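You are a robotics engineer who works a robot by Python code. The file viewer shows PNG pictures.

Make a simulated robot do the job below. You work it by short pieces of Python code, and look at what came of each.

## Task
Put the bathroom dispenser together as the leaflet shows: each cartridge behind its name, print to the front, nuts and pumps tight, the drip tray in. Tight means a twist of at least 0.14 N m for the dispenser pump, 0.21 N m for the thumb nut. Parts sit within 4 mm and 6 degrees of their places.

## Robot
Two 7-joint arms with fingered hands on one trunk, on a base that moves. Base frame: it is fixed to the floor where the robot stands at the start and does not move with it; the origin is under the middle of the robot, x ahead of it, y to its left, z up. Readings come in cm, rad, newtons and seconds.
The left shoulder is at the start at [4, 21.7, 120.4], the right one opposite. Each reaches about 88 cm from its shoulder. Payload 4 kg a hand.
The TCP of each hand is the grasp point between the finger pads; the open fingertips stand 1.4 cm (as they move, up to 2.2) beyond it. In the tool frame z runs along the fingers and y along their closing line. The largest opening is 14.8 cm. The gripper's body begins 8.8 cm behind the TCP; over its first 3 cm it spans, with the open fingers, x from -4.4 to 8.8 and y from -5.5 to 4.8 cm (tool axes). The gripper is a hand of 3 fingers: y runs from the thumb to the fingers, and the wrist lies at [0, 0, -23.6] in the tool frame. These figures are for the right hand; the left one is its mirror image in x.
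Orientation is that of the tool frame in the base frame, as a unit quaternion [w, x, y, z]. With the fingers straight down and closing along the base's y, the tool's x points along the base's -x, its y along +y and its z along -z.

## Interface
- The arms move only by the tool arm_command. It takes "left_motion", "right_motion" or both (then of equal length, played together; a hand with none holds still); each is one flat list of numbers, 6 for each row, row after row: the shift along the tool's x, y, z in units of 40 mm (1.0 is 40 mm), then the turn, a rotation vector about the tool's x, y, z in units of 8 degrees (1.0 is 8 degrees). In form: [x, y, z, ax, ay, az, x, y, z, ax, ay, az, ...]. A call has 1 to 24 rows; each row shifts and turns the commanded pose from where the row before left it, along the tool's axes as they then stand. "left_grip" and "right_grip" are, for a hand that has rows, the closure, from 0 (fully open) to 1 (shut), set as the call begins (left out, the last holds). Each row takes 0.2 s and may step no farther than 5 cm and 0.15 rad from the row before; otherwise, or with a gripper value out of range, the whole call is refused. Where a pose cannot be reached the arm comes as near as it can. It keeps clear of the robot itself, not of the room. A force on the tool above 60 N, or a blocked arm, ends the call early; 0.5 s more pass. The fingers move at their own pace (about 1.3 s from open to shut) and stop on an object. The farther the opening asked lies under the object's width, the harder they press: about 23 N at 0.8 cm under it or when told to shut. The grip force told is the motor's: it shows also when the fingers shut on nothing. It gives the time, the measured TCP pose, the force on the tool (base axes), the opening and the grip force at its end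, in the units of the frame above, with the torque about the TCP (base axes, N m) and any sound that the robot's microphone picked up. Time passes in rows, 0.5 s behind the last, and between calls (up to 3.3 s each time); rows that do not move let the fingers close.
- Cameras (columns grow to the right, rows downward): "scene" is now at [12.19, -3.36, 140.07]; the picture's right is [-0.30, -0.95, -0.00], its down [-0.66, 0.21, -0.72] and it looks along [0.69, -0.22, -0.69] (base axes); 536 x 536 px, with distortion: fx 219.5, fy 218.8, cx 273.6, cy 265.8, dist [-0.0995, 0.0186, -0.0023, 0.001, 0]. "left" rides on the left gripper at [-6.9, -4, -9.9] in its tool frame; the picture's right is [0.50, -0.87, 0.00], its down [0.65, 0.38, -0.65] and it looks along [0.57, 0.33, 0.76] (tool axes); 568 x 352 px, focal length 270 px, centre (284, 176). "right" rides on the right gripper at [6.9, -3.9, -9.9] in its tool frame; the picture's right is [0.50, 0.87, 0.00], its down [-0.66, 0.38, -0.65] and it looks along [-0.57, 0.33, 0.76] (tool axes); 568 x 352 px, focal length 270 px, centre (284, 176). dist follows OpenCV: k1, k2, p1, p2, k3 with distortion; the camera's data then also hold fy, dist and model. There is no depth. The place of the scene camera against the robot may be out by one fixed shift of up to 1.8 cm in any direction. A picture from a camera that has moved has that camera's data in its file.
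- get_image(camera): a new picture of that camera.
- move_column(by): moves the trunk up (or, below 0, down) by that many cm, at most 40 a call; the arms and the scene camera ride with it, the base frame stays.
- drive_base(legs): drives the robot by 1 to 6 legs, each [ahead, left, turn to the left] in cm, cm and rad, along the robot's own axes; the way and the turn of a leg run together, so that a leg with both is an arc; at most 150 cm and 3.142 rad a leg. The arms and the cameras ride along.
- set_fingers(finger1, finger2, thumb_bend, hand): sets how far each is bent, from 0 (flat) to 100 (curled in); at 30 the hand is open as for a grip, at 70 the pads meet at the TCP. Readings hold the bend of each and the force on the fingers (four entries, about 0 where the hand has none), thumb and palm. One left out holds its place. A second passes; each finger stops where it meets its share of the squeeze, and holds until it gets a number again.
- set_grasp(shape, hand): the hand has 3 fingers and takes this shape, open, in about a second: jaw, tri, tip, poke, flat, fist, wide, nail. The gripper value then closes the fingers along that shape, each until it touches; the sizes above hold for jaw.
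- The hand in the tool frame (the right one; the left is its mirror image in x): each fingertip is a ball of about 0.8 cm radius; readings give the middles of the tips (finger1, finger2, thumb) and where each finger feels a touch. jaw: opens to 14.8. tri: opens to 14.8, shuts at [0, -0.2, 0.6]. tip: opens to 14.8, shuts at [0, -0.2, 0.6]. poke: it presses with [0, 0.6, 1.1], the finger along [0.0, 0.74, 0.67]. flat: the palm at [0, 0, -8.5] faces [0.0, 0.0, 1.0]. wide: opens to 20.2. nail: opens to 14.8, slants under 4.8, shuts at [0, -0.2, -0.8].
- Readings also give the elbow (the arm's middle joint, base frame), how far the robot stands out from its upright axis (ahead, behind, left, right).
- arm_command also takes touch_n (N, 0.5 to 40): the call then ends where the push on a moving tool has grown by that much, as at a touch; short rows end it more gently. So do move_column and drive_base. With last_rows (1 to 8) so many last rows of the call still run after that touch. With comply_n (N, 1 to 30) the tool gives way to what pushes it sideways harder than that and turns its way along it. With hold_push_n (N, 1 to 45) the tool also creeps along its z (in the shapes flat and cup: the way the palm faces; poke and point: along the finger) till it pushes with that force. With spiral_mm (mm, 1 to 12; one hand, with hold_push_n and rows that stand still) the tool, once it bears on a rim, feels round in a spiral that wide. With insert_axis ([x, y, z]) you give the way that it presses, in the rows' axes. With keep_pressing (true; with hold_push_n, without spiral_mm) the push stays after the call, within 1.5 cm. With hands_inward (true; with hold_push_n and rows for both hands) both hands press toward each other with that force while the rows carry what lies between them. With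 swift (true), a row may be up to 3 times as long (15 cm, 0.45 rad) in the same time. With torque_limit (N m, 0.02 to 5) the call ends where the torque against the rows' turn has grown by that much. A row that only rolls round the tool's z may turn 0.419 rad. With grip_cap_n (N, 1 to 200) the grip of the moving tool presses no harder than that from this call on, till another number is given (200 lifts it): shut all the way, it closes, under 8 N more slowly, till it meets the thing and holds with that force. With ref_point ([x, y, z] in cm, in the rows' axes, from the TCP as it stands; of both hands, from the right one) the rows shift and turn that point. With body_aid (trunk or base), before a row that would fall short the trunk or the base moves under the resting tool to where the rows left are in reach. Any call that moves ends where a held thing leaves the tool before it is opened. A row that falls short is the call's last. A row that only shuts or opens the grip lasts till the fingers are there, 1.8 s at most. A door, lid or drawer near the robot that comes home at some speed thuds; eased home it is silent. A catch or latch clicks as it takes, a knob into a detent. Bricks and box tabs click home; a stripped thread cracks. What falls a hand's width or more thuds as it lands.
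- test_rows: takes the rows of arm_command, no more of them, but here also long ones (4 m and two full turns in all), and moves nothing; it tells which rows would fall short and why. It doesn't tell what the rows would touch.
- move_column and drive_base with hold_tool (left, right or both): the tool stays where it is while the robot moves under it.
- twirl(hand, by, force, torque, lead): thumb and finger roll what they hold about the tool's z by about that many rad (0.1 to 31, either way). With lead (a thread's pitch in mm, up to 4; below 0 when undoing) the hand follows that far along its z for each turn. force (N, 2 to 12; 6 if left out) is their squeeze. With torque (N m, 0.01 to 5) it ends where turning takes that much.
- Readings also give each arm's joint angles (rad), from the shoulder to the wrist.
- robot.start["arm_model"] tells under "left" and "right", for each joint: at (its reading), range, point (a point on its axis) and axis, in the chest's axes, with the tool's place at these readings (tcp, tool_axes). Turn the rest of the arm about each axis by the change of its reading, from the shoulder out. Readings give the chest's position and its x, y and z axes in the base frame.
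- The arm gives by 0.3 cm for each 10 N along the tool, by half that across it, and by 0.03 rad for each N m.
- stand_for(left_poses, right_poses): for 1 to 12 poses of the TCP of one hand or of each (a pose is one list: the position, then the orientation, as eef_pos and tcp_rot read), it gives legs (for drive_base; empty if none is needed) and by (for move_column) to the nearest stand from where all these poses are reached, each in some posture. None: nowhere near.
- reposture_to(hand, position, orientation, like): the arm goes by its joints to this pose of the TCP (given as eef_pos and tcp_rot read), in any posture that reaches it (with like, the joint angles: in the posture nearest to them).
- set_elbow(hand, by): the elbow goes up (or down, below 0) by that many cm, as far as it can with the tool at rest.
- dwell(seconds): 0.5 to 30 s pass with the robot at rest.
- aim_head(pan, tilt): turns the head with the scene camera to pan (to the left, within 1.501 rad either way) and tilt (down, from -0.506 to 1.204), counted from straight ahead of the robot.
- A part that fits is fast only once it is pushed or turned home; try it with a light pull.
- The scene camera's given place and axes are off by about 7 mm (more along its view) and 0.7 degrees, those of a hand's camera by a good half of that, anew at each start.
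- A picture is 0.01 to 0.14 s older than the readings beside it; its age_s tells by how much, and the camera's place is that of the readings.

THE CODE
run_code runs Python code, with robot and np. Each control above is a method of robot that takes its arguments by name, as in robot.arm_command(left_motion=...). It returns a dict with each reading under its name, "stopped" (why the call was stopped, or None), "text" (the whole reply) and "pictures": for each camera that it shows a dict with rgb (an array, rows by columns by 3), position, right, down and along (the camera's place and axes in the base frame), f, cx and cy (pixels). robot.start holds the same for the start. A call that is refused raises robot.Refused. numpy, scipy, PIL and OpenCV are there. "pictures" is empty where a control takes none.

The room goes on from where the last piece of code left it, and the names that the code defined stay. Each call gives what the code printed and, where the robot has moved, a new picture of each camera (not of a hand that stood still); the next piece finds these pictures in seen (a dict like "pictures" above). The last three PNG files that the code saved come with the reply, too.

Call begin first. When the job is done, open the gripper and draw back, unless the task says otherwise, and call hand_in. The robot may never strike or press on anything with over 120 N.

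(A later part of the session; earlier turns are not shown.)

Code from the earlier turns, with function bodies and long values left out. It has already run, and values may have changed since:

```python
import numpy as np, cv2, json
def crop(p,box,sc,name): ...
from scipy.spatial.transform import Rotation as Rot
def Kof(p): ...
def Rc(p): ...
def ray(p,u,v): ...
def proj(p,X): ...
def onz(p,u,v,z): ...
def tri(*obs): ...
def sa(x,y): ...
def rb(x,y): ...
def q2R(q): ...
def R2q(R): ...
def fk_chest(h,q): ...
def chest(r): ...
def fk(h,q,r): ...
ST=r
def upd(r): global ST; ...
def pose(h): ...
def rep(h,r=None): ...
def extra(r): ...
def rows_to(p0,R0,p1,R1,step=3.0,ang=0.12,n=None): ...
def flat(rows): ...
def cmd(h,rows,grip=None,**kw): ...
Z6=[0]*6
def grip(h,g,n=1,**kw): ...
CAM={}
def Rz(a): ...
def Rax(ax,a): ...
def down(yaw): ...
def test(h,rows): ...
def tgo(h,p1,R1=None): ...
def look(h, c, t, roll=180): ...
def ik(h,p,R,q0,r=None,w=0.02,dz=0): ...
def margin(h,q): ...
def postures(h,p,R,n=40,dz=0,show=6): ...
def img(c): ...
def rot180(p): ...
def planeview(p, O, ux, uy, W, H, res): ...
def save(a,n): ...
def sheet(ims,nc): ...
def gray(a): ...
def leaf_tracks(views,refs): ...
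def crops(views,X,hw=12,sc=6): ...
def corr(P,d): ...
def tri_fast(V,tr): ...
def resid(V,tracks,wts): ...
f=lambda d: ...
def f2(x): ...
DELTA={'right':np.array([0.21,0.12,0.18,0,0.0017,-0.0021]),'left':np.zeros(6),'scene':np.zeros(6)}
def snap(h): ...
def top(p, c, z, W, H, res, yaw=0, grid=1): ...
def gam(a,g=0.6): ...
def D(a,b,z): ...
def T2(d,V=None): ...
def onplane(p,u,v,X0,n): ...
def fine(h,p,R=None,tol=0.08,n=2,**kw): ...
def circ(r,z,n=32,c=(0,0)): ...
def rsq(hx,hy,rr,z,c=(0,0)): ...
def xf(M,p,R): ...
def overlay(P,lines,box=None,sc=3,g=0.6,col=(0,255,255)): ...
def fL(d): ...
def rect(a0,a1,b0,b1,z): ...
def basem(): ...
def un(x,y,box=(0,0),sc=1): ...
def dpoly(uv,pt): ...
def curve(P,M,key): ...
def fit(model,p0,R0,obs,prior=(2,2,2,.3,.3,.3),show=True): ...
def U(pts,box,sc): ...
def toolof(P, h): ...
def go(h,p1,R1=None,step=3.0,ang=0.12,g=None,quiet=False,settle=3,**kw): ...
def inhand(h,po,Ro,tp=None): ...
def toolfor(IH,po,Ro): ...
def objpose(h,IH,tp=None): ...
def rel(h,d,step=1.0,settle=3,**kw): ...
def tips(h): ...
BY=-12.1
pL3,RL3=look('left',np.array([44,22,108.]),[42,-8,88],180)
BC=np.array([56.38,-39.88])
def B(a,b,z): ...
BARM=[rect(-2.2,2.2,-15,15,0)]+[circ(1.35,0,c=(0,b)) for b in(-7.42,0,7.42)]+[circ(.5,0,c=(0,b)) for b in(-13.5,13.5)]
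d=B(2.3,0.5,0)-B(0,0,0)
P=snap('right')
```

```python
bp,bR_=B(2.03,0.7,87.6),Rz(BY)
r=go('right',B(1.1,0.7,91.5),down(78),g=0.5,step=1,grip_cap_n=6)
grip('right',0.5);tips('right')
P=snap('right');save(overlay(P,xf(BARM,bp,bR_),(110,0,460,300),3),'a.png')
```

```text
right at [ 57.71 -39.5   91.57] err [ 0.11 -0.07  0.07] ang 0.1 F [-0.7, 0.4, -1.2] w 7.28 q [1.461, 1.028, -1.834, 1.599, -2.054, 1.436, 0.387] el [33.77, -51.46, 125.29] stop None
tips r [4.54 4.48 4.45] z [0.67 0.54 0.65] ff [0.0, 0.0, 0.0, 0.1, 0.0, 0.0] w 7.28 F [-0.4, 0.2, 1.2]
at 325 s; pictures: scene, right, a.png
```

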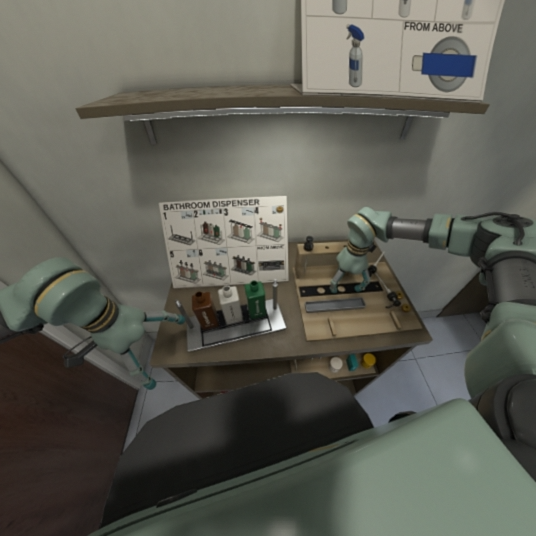

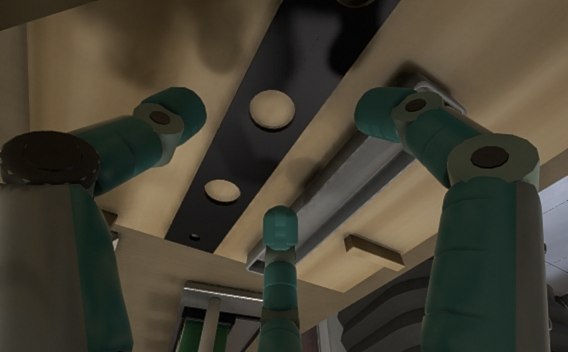

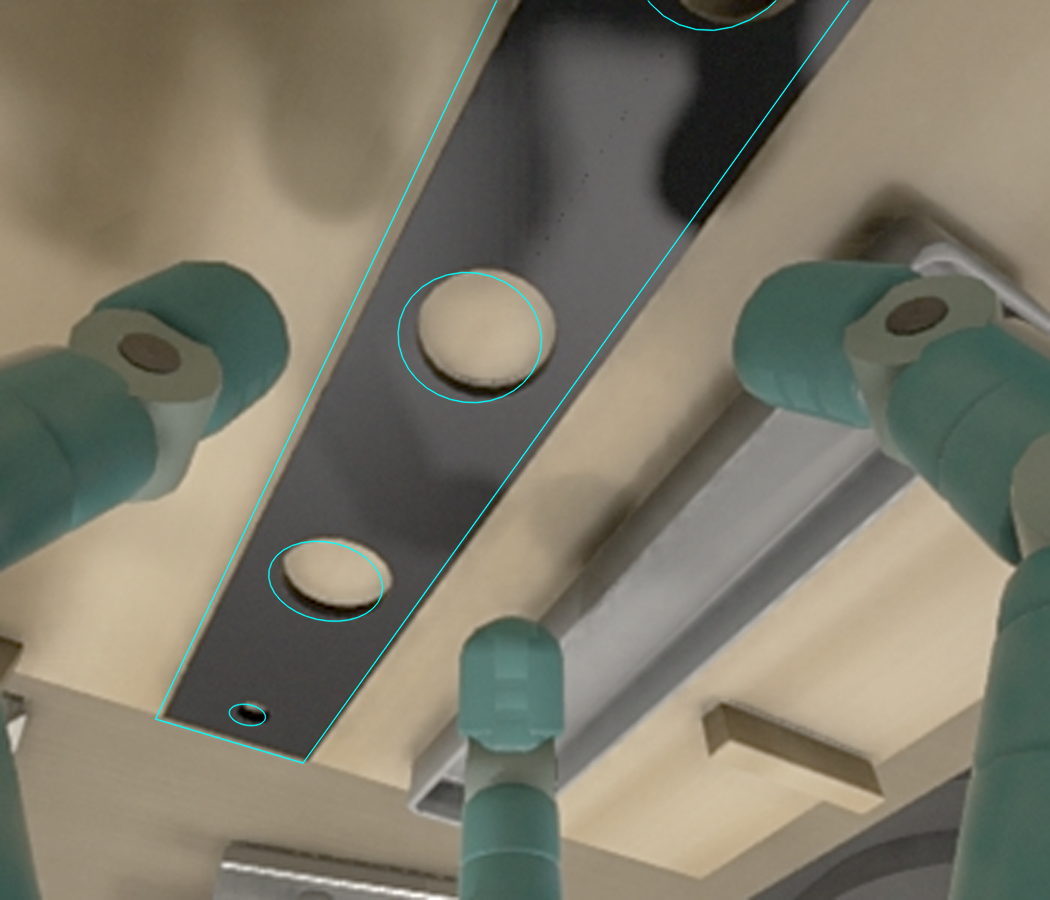

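```python
r=go('right',B(0.9,0.55,89.6),down(78),step=0.7,touch_n=4)
r=rel('right',[0,0,-1.4],step=0.1,touch_n=3,settle=0);tips('right')
r=grip('right',1.0,n=8,grip_cap_n=5,hold_push_n=3);tips('right');print(pose('right')[0]);extra(r)
r=grip('right',1.0,n=3,grip_cap_n=10);tips('right');print(pose('right')[0]);extra(r)
G0=snap('right')
r=rel('right',[0,0,1.2],step=0.3);tips('right')
G1=snap('right')
bp=B(1.85,0.5,87.6)
save(np.hstack([overlay(G0,xf(BARM,bp,bR_),(160,0,400,280),2.5),overlay(G1,xf(BARM,bp+[0,0,1.2],bR_),(160,0,400,280),2.5)]),'a.png')
```

```text
right at [ 57.37 -39.6   89.61] err [-0.01 -0.07  0.01] ang 0.1 F [0.7, 0.4, 0.1] w 7.32 q [1.414, 1.021, -1.831, 1.587, -2.061, 1.391, 0.407] el [33.73, -51.41, 124.33] stop None
right at [ 57.48 -39.48  88.48] moved [ 0.11  0.12 -1.13] F [-0.1, 0.1, 0.3] T [-0.05, 0.01, -0.04] stop stopped in row 14 (right hand): the force on the tool changed by as much as was asked; the commanded pose now lies on the row's line, as far along as the tool got
tips r [4.54 4.48 4.45] z [0.67 0.54 0.65] ff [0.8, 0.2, 0.0, 0.0, 0.0, 0.1] w 7.39 F [-0.1, 0.1, 0.3]
tips r [1.36 2.29 3.84] z [0.7  0.68 0.53] ff [3.7, 0.1, 0.0, 0.0, 4.0, 0.1] w 3.79 F [-2.1, -1.8, 5.5]
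[ 57.3  -39.42  88.66]
tips r [0.99 0.67 3.64] z [ 0.54 -0.06  0.55] ff [8.9, 0.0, 0.0, 0.0, 9.9, 0.1] w 3.57 F [0.2, -0.8, 2.5]
[ 57.48 -39.51  88.6 ]
right at [ 57.32 -39.56  89.64] moved [-0.16 -0.05  1.04] F [0.7, 0.3, -2.0] T [0.0, 0.05, 0.04] stop None
tips r [0.96 0.61 3.63] z [0.46 0.1  0.42] ff [8.8, 0.1, 0.0, 0.0, 7.6, 0.0] w 3.51 F [0.7, 0.3, -2.0]
at 335 s; pictures: scene, right, a.png
```

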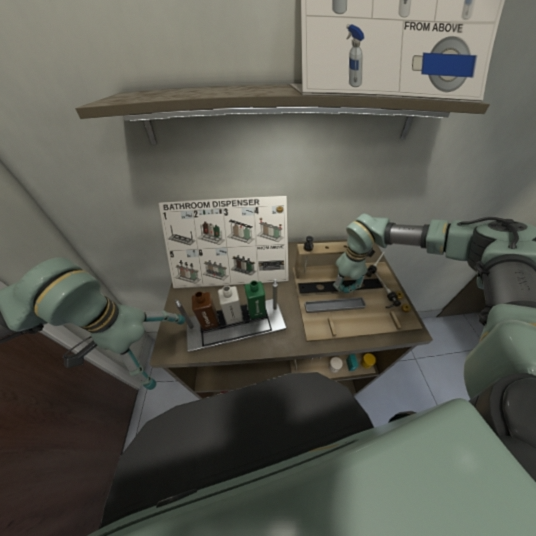

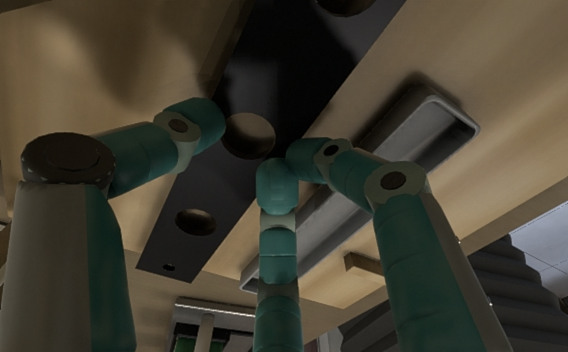

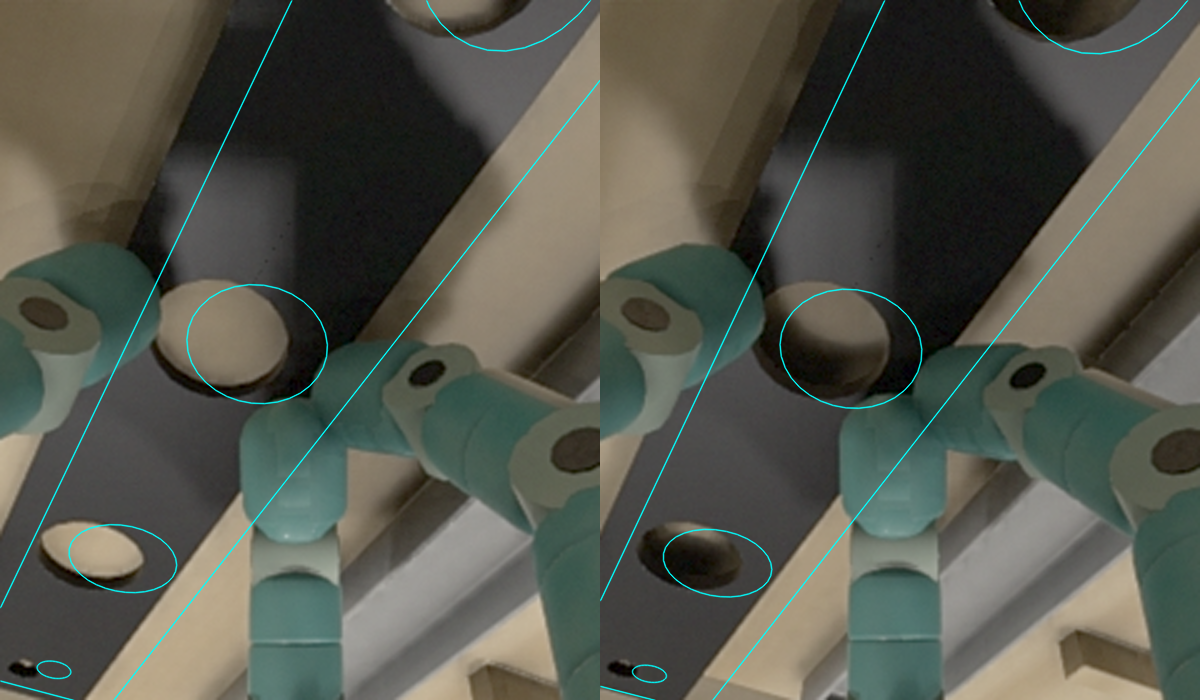

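```python
r=upd(robot.dwell(seconds=2));rep('right');tips('right');print(r['right_fingertips'],r['right_bend']);print(r['text'][-1500:])
G1=snap('right')
save(overlay(G1,[],(120,0,420,300),4,g=.5),'a.png')
```

```text
right t 337.3 pos [57.32, -39.56, 89.63] q [0.0, -0.63, 0.777, 0.002] F [-0.1, -1.1, -0.6] T [0.03, 0.01, 0.02] w 3.51 gf 10.1 ff [8.7, 0.0, 0.0, 0.0, 7.6, 0.1] stop: None
tips r [0.96 0.61 3.63] z [0.46 0.1  0.42] ff [8.7, 0.0, 0.0, 0.0, 7.6, 0.1] w 3.51 F [-0.1, -1.1, -0.6]
[[0.35, 0.89, 0.46], [-0.59, 0.15, 0.1], [0.09, -3.63, 0.42]] [70.0, 72.0, 54.0]
time: 337.3
left_eef_pos: [46.7, 17.81, 102.26]
left_tcp_rot: [0.05, 0.964, -0.257, 0.052]
left_force: [0.5, -0.8, 0.3]
left_mean force: [-0.18, -0.18, -0.18]
left_ft_torque: [0.03, -0.02, 0.0]
left_grip_width: 14.78
left_finger_force: 0.0
left_shape: tip
left_bend: [30.0, 30.0, 30.0]
left_finger forces: [0.0, 0.0, 0.1, 0.0, 0.0, 0.1]
left_fingertips: [[-7.09, 4.08, 0.58], [7.12, 4.12, 0.61], [0.02, -8.22, 0.55]]
left_joint angles: [1.246, 0.864, -1.26, 2.346, -2.396, 1.988, 1.829]
left_elbow: [37.79, 47.88, 121.1]
right_eef_pos: [57.32, -39.56, 89.63]
right_tcp_rot: [0.0, -0.63, 0.777, 0.002]
right_force: [-0.1, -1.1, -0.6]
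right_mean force: [0.06, -0.22, -1.49]
right_ft_torque: [0.03, 0.01, 0.02]
right_grip_width: 3.51
right_finger_force: 10.1
right_shape: tip
right_bend: [70.0, 72.0, 54.0]
right_finger forces: [8.7, 0.0, 0.0, 0.0, 7.6, 0.1]
right_fingertips: [[0.35, 0.89, 0.46], [-0.59, 0.15, 0.1], [0.09, -3.63, 0.42]]
right_touch: [[0.21, 0.48, 1.08], -, [-0.22, -3.93, 1.37]]
right_joint angles: [1.414, 1.023, -1.826, 1.59, -2.065, 1.398, 0.405]
right_elbow: [34.11, -51.53, 124.46]
trunk travel left (down, up): [-45.4, 5.2]
robot x, y, heading: [8.95, -0.42, -0.001]
stands out: [56.0, 27.6, 54.6, 58.5]
chest position: [9.55, -0.07, 128.3]
chest axes: [[1.0, -0.0019, -0.0042], [0.0019, 1.0, 0.0007], [0.0042, -0.0007, 1.0]]
head pan, tilt: [-0.3, 0.799]
at 337 s; pictures: scene, a.png
```

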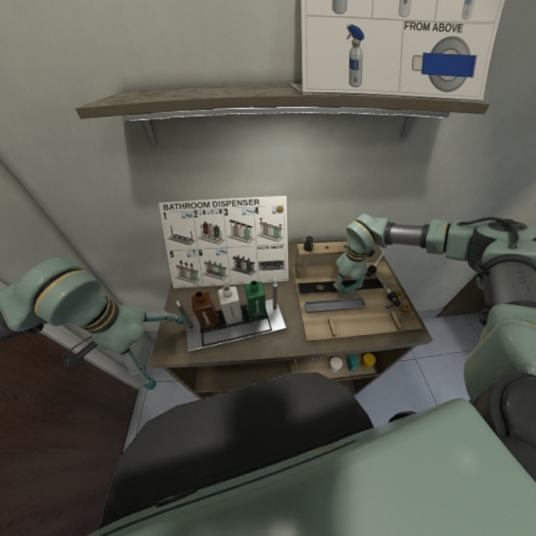

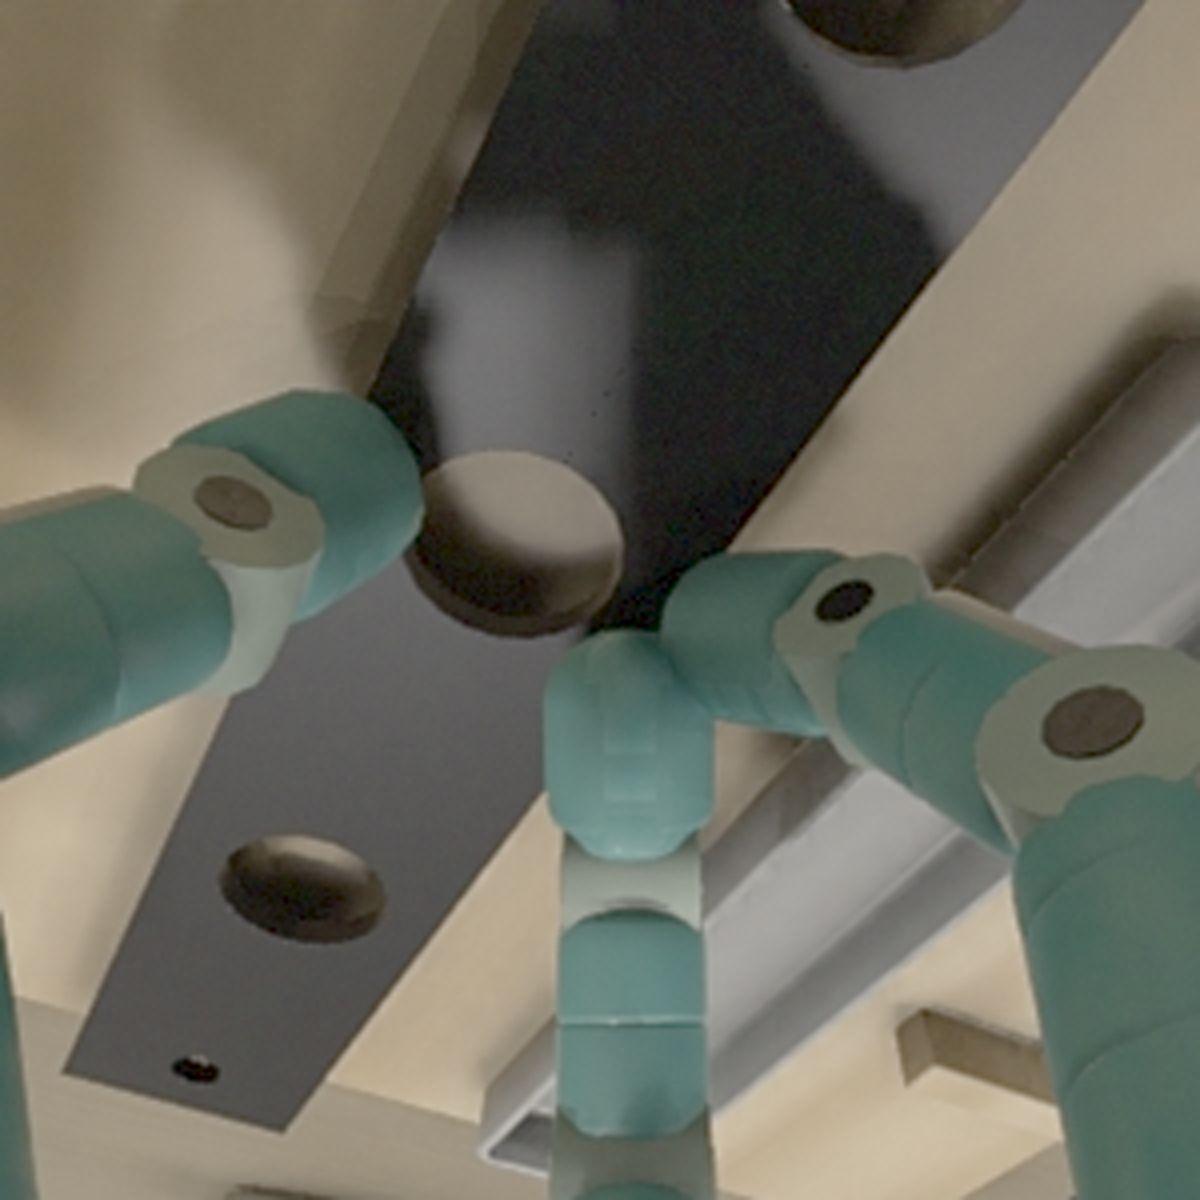

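```python
def Bv(a,b,z): return Rz(BY)@np.array([a,b,z],float)
r=rel('right',Bv(-0.5,3.3,1.4),step=0.3,touch_n=4);tips('right')
G1=snap('right');a1=overlay(G1,[],(120,0,420,300),2,g=.5)
ok=ST['right_finger forces'][4]>3
if ok:
    r=rel('right',Bv(-14.3,0,0),step=0.4,settle=0) if False else None
    for k in range(2):
        r=rel('right',Bv(-7.2,0,0),step=0.4,settle=0,touch_n=4);tips('right')
        if r['stopped'] or ST['right_finger forces'][4]<3:break
G1=snap('right');save(np.hstack([a1,overlay(G1,[],(120,0,420,300),2,g=.5)]),'a.png')
SC=snap('scene');save(overlay(SC,[],(270,230,440,360),6),'b.png')
```

```text
right at [ 57.46 -36.1   91.14] moved [0.14 3.46 1.51] F [0.0, 0.0, -2.2] T [0.02, 0.03, -0.03] stop None
tips r [0.96 0.61 3.63] z [0.46 0.1  0.42] ff [8.6, 0.1, 0.0, 0.0, 7.4, 0.0] w 3.51 F [0.0, 0.0, -2.2]
right at [ 50.54 -34.81  91.09] moved [-6.92  1.29 -0.05] F [0.8, 0.2, -1.3] T [-0.01, 0.02, 0.02] stop None
tips r [0.96 0.61 3.63] z [0.46 0.1  0.42] ff [8.6, 0.1, 0.1, 0.0, 7.3, 0.1] w 3.51 F [0.8, 0.2, -1.3]
right at [ 43.63 -33.16  91.22] moved [-6.91  1.65  0.13] F [0.1, -0.5, -1.1] T [-0.01, 0.01, 0.02] stop None
tips r [0.96 0.61 3.63] z [0.46 0.1  0.42] ff [8.7, 0.0, 0.0, 0.0, 7.1, 0.1] w 3.51 F [0.1, -0.5, -1.1]
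at 349 s; pictures: scene, right, a.png, b.png
```

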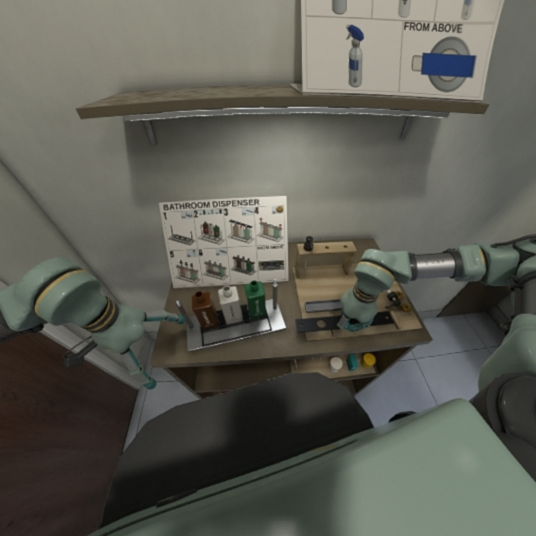

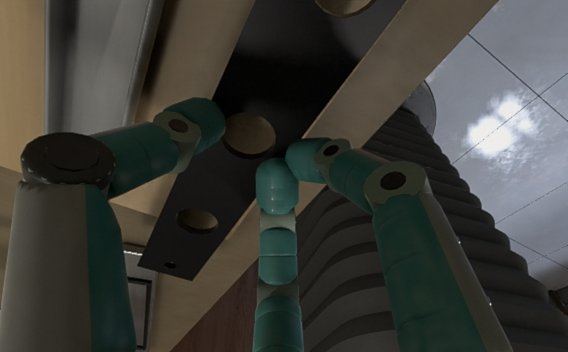

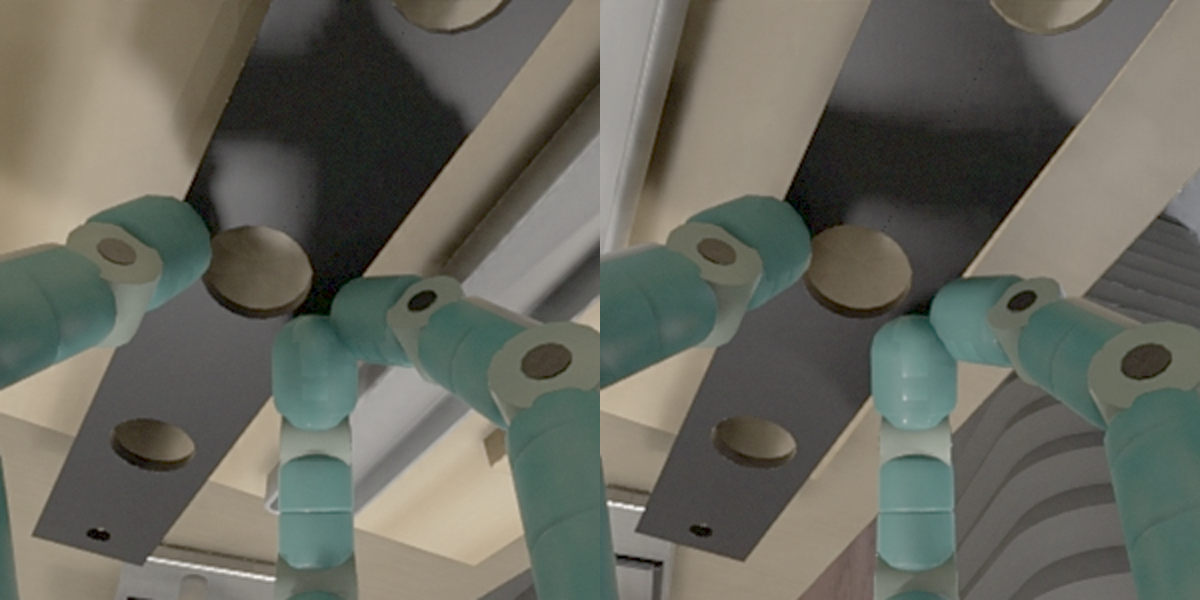

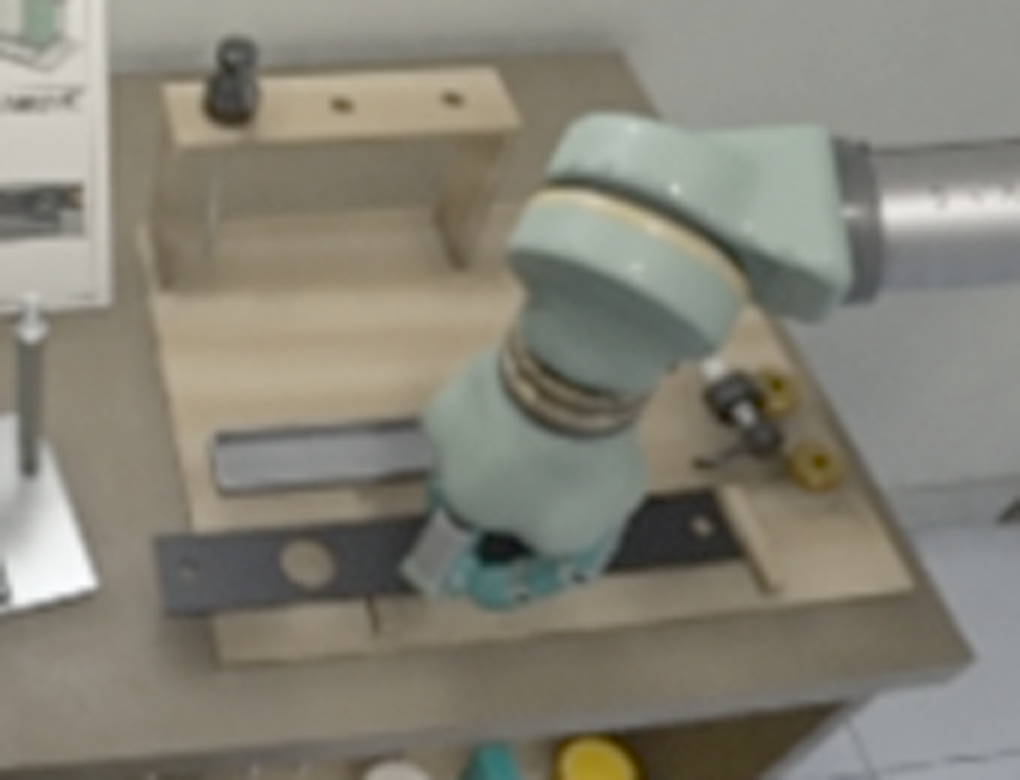

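```python
r=rel('right',Bv(-0.4,-6.0,0),step=0.4,touch_n=4);tips('right')
r=rel('right',[0,0,-2.0],step=0.1,touch_n=2.5,settle=0);tips('right')
r=upd(robot.dwell(seconds=1));print(r['right_mean force'],r['right_ft_torque'])
SC=snap('scene');save(overlay(SC,[],(270,230,440,360),6),'b.png')
```

```text
right at [ 41.85 -38.93  91.19] moved [-1.78 -5.77 -0.03] F [0.2, -0.3, -1.6] T [0.0, 0.0, -0.02] stop None
tips r [0.96 0.61 3.63] z [0.46 0.1  0.42] ff [8.6, 0.0, 0.1, 0.1, 6.9, 0.0] w 3.51 F [0.2, -0.3, -1.6]
right at [ 41.75 -38.97  90.11] moved [-0.1  -0.04 -1.08] F [-0.7, 0.1, -1.9] T [0.05, -0.01, -0.04] stop stopped in row 13 (right hand): the force on the tool changed by as much as was asked; the commanded pose now lies on the row's line, as far along as the tool got
tips r [1.03 0.61 3.63] z [0.5  0.1  0.42] ff [8.8, 0.0, 0.0, 0.1, 7.1, 0.0] w 3.51 F [-0.7, 0.1, -1.9]
[0.03, 0.07, -1.04] [-0.01, 0.02, -0.02]
at 357 s; pictures: scene, right, b.png
```

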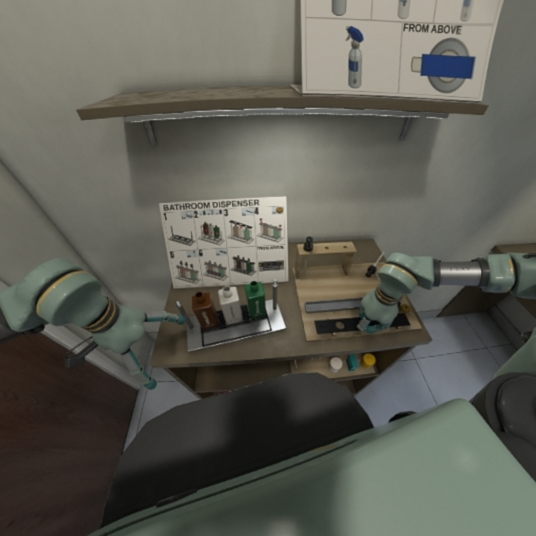

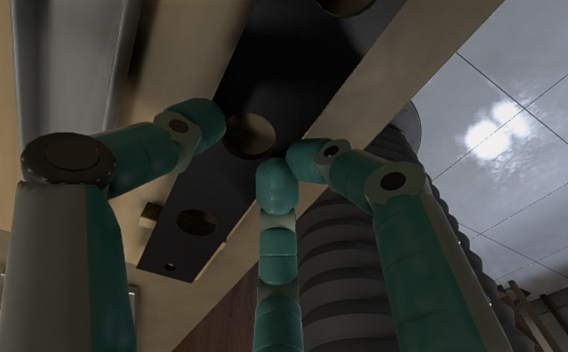

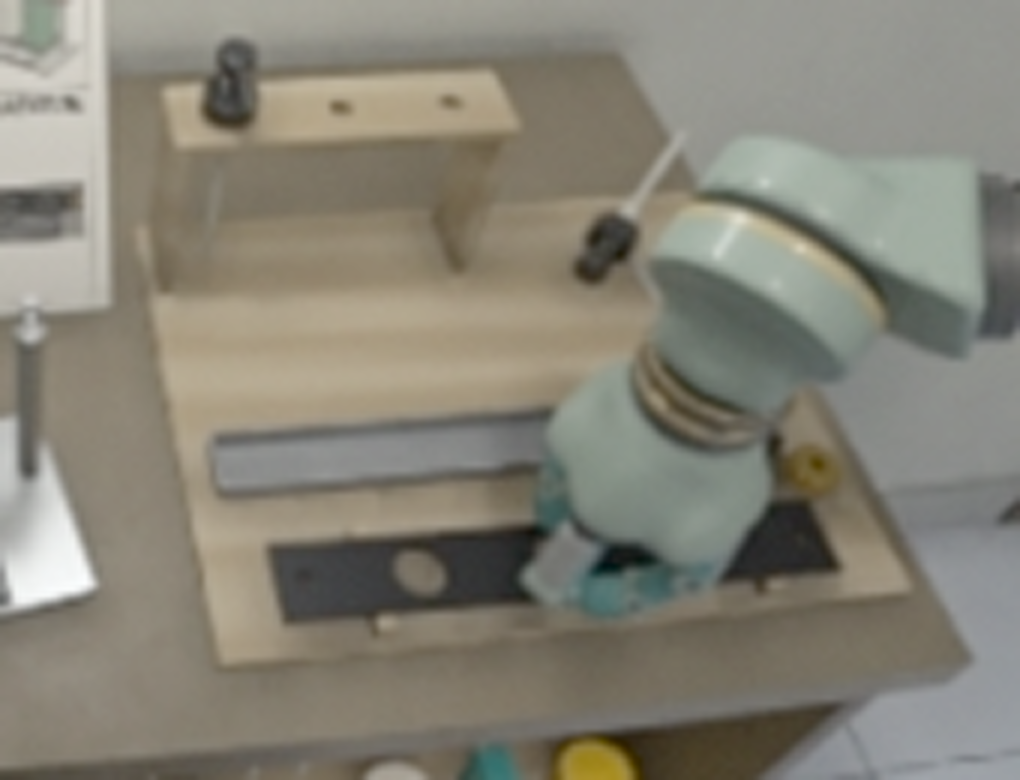

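```python
r=rel('right',[0,0,-0.15],step=0.1)
r=upd(robot.dwell(seconds=1));print(r['right_mean force'])
grip('right',0.5);tips('right')
r=rel('right',[0,0,9],step=1.5)
Pa=snap('right')
tgo('right',B(-11.7,-2.1,98),down(168))
r=go('right',B(-11.7,-2.1,98),down(168),quiet=True);Pb=snap('right')
r=go('right',B(-11.7,-2.1,95),down(258));Pc=snap('right')
save(sheet([gam(top(v,B(-12.6,-2.1,0),88.9,34,9,34,BY),.7) for v in(Pa,Pb,Pc)],1),'a.png')
```

```text
right at [ 41.72 -38.91  90.07] moved [-0.04  0.06 -0.05] F [-0.7, -0.7, 1.4] T [-0.03, -0.06, 0.0] stop None
[0.39, -0.24, 0.74]
tips r [4.5  4.46 4.58] z [0.6  0.64 0.5 ] ff [0.0, 0.1, 0.0, 0.0, 0.1, 0.0] w 7.5 F [-0.4, 0.1, -0.3]
right at [ 41.68 -38.86  98.96] moved [ 0.07 -0.02  9.03] F [-0.2, 0.8, 0.4] T [0.03, -0.04, 0.02] stop None
every row is in reach
right fingertips at the last pose, as now bent (base frame): [[47.9, -42.5, 97.4], [40.3, -41.0, 97.4], [45.5, -35.1, 97.4]]
right at [ 44.54 -39.38  95.02] err [0.04 0.1  0.02] ang 0.1 F [0.4, 0.2, -0.8] w 7.46 q [1.614, 1.332, -1.993, 2.126, -2.197, 1.473, -2.534] el [24.27, -56.49, 128.06] stop None
at 369 s; pictures: scene, right, a.png
```

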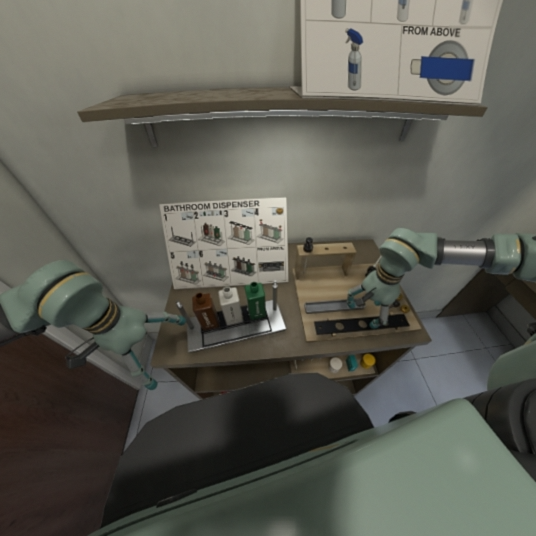

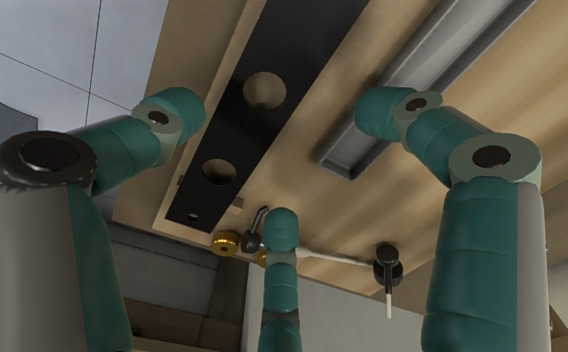

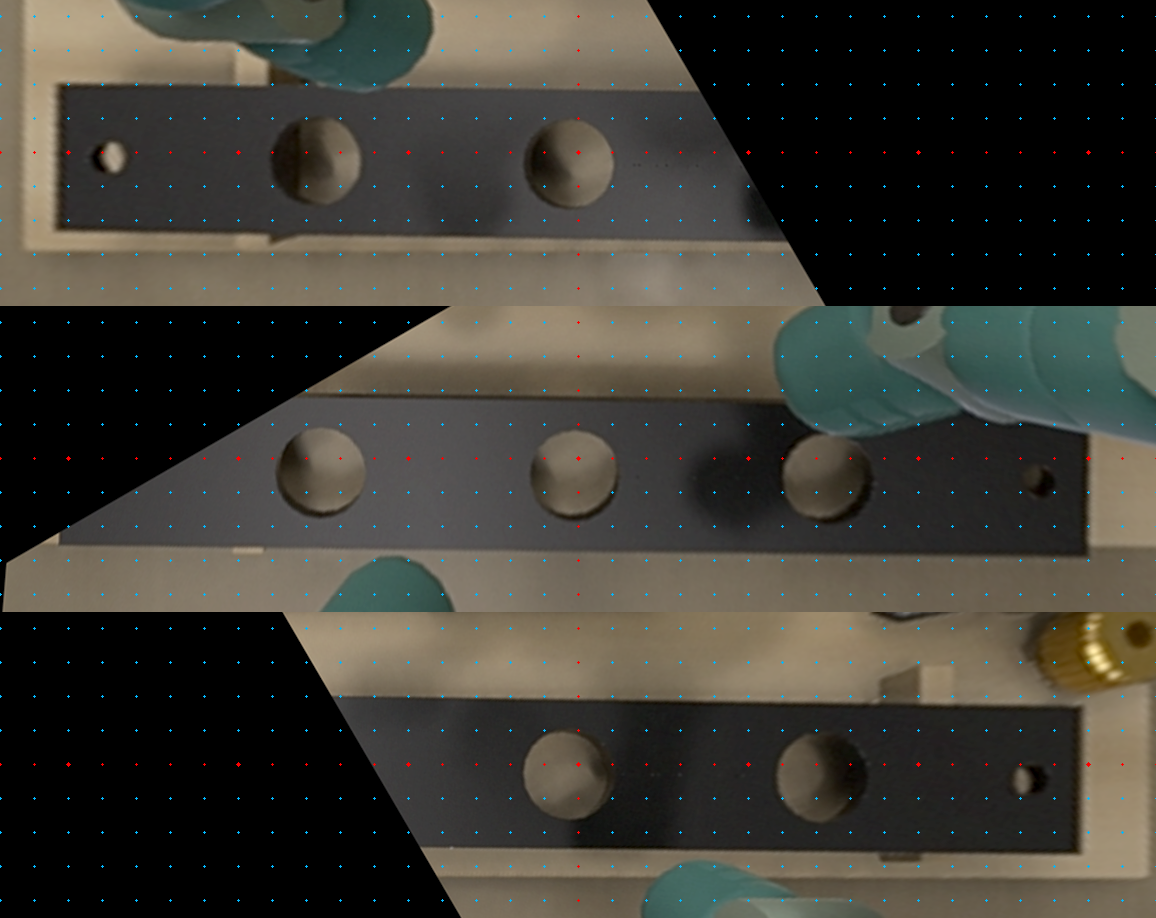

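```python
def fing(h,f1=None,f2=None,th=None):
    a={k:float(v) for k,v in dict(finger1=f1,finger2=f2,thumb_bend=th).items() if v is not None}
    r=upd(robot.set_fingers(hand=h,**a));tips(h);print('   bend',r[h+'_bend'],'touch',r.get(h+'_touch'));extra(r);return r
fing('right',46,46,48)
Rb=down(257.3)
r=go('right',B(-12.05,-1.85,91.5),Rb,step=1,touch_n=4)
r=go('right',B(-12.05,-1.85,89.35),Rb,step=0.5,touch_n=4)
fing('right',51,51,51)
fing('right',52,52,None)
fing('right',None,None,60)
G0=snap('right');bp=B(-12.95,-1.85,89.0);bR_=Rz(BY-.6)
save(overlay(G0,xf(BARM,bp,bR_),(110,0,460,300),3),'a.png')
```

```text
tips r [5.24 5.13 4.81] z [0.52 0.57 0.57] ff [0.0, 0.1, 0.0, 0.0, 0.0, 0.1] w 7.15 F [0.7, -0.6, 0.3]
   bend [46.0, 46.0, 48.0] touch None
right at [ 44.21 -39.1   91.57] err [0.   0.06 0.07] ang 0.4 F [0.7, -0.4, 0.5] w 7.15 q [1.518, 1.306, -2.007, 2.105, -2.243, 1.368, -2.449] el [25.03, -56.28, 127.1] stop None
right at [ 44.15 -39.13  89.3 ] err [-0.06  0.03 -0.05] ang 0.3 F [-0.4, 0.4, -0.3] w 7.15 q [1.464, 1.279, -2.014, 2.059, -2.243, 1.309, -2.429] el [25.65, -55.86, 126.44] stop None
tips r [4.44 4.37 4.28] z [0.62 0.58 0.64] ff [0.0, 0.0, 0.0, 0.1, 0.0, 0.0] w 6.03 F [-0.1, 0.4, -0.9]
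   bend [51.0, 51.0, 51.0] touch None
tips r [4.14 4.14 4.28] z [0.59 0.58 0.64] ff [0.1, 0.0, 0.0, 0.0, 0.0, 0.0] w 5.87 F [-0.2, 0.1, 0.8]
   bend [52.0, 52.0, 51.0] touch None
tips r [4.14 4.14 3.45] z [0.59 0.58 0.73] ff [3.3, 3.2, 0.0, 0.1, 5.8, 0.0] w 5.14 F [0.2, -0.1, 0.0]
   bend [52.0, 52.0, 57.0] touch [[3.65, 1.48, 0.6], [-3.65, 1.52, 0.6], [-0.05, -2.9, 0.74]]
at 377 s; pictures: scene, right, a.png
```

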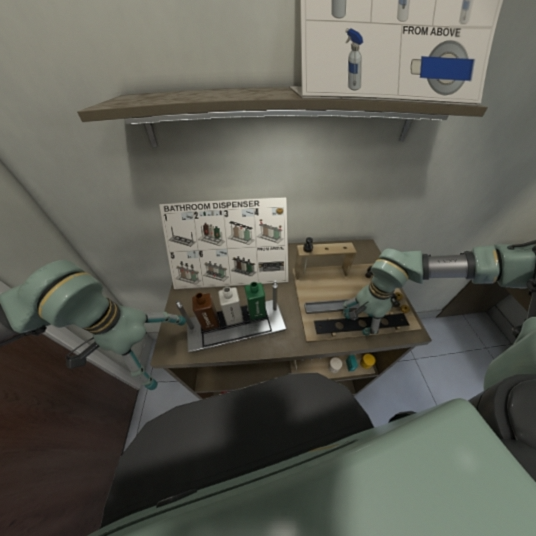

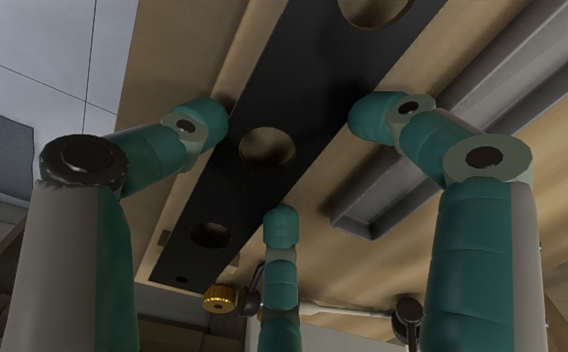

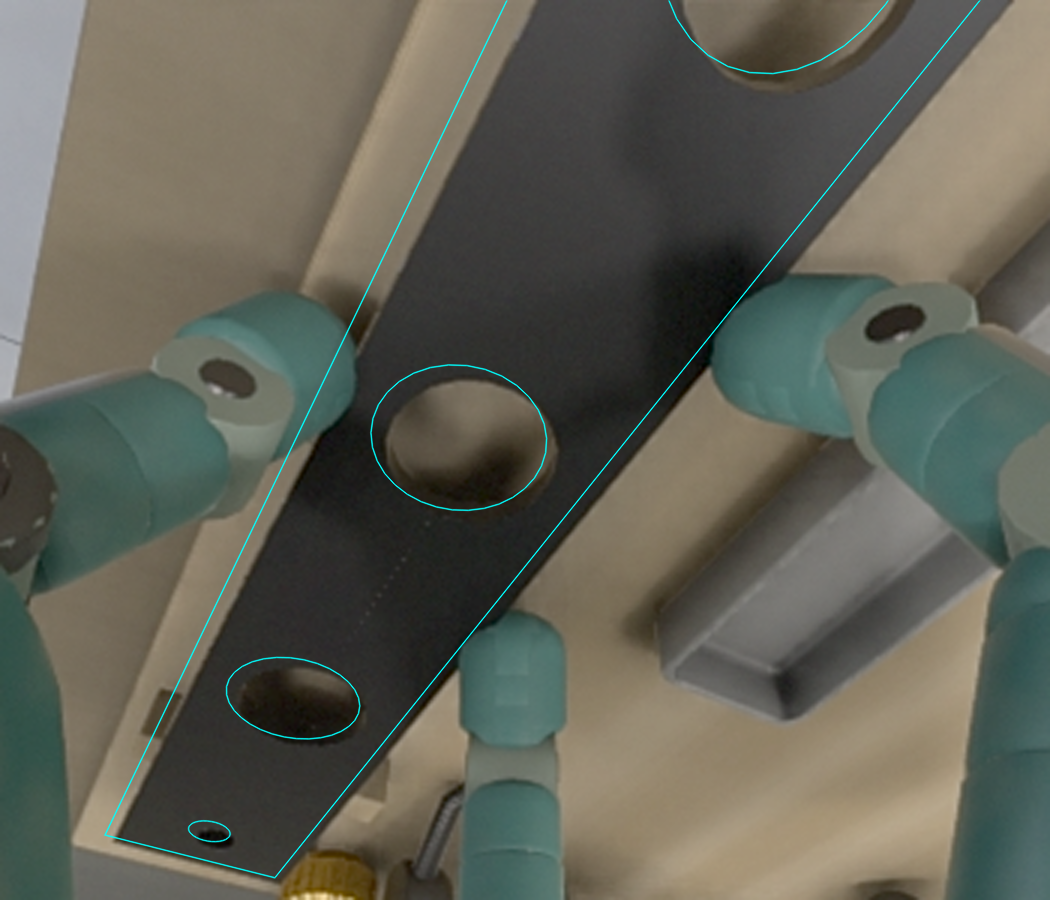

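```python
r=cmd('right',[Z6],grip_cap_n=14);tips('right')
fing('right',None,None,66)
r=rel('right',[0,0,2.5],step=0.5);tips('right')
r=upd(robot.dwell(seconds=1.5));print(r['right_mean force'],r.get('right_touch'))
G1=snap('right')
tp=toolof(G1,'right');IH=(np.array([0,-0.7,0.45]),down(257.3).T@Rz(BY-.6))
save(overlay(G1,xf(BARM,*objpose('right',IH,tp)),(130,0,430,300),4,g=.5),'a.png')
```

```text
tips r [4.2  4.08 3.39] z [0.69 0.65 0.7 ] ff [2.7, 2.4, 0.1, 0.0, 4.9, 0.0] w 5.17 F [0.2, 0.5, 0.0]
tips r [4.09 4.17 3.48] z [0.76 0.53 1.07] ff [3.6, 3.5, 0.1, 0.0, 6.0, 0.0] w 5.13 F [1.3, 0.6, 1.6]
   bend [52.0, 52.0, 60.0] touch [[3.59, 1.43, 0.67], [-3.55, 1.51, 0.61], [0.06, -2.82, 1.04]]
right at [ 44.24 -39.43  91.8 ] moved [-0.03 -0.17  2.38] F [0.4, -0.2, -2.5] T [0.02, -0.02, -0.01] stop None
tips r [4.1  4.24 3.59] z [0.72 0.53 1.01] ff [3.1, 2.9, 0.0, 0.1, 6.1, 0.0] w 5.14 F [0.4, -0.2, -2.5]
[-0.14, 0.09, -1.44] [[3.58, 1.42, 0.68], [-3.72, 1.39, 0.59], [0.05, -2.95, 1.02]]
at 382 s; pictures: scene, right, a.png
```

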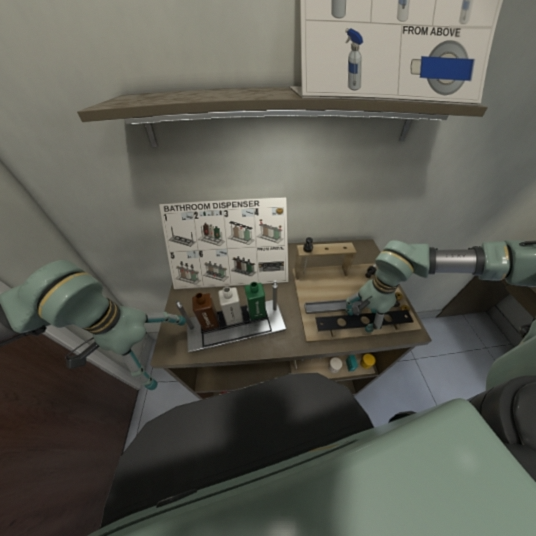

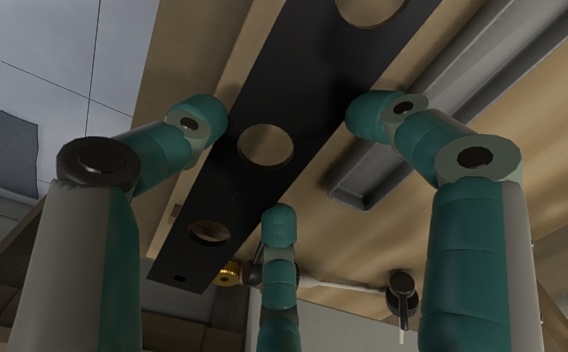

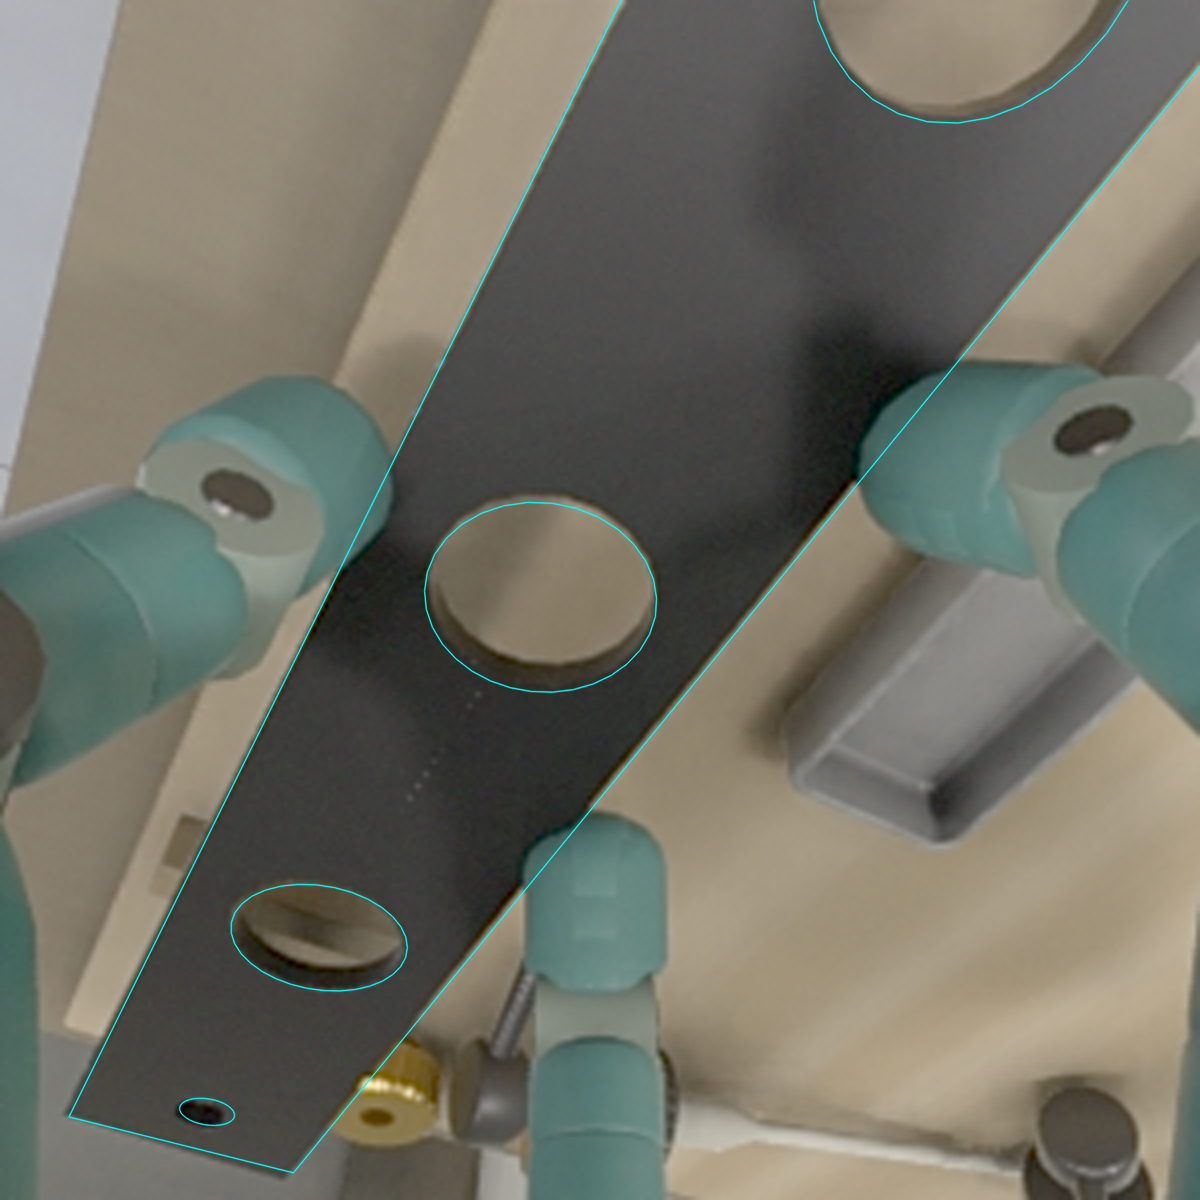

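```python
bR=(130,0)
obs=[(G1,0,U([(625,0),(520,215),(410,445),(310,625),(200,850),(72,1112),(1200,62),(1080,210),(960,355),(850,487),(700,672),(600,797),(500,915),(390,1050),(290,1175),(150,1140),(230,1162)],bR,4)),
(G1,2,U([(427,590),(654,598),(540,495),(545,690)],bR,4)),(G1,1,U([(232,927),(406,946),(320,883),(325,990)],bR,4)),(G1,3,U([(815,10),(950,123),(1120,5)],bR,4)),(G1,4,U([(180,1110),(234,1114),(207,1099),(207,1126)],bR,4))]
po,Ro=fit(BARM,*objpose('right',IH,tp),obs)
IH=inhand('right',po,Ro,tp);print(IH[0],Rot.from_matrix(Rz(-BY)@Ro).as_euler('ZYX',degrees=True))
r=upd(robot.dwell(seconds=4));tips('right');print(r.get('right_touch'))
G2=snap('right');print('picture change',np.abs(gray(G2['rgb'])-gray(G1['rgb'])).mean())
r=rel('right',[0,0,14.5],step=1.0);tips('right');print(r.get('right_touch'))
G2=snap('right')
save(overlay(G2,xf(BARM,*objpose('right',IH,toolof(G2,'right'))),(130,0,430,300),3,g=.5),'a.png')
```

```text
fit [ 43.41 -39.23  91.46] euler zyx [-12.9   -0.6   -0.43] rms 0.47 max 1.5
[-0.02 -0.67  0.57] [-0.8  -0.6  -0.43]
tips r [4.1  4.24 3.59] z [0.72 0.53 1.01] ff [3.1, 3.0, 0.1, 0.0, 6.1, 0.0] w 5.14 F [-0.5, 0.4, -1.6]
[[3.53, 1.39, 0.73], [-3.73, 1.42, 0.61], [-0.01, -3.06, 0.99]]
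picture change 2.718605
right at [ 44.26 -39.32 106.4 ] moved [ 0.01  0.1  14.61] F [-0.2, -0.2, -1.4] T [-0.02, -0.01, 0.02] stop None
tips r [4.08 4.24 3.59] z [0.68 0.53 1.01] ff [3.1, 2.9, 0.1, 0.1, 6.1, 0.0] w 5.14 F [-0.2, -0.2, -1.4]
[[3.62, 1.35, 0.71], [-3.67, 1.45, 0.62], [0.01, -3.05, 1.03]]
at 390 s; pictures: scene, right, a.png
```

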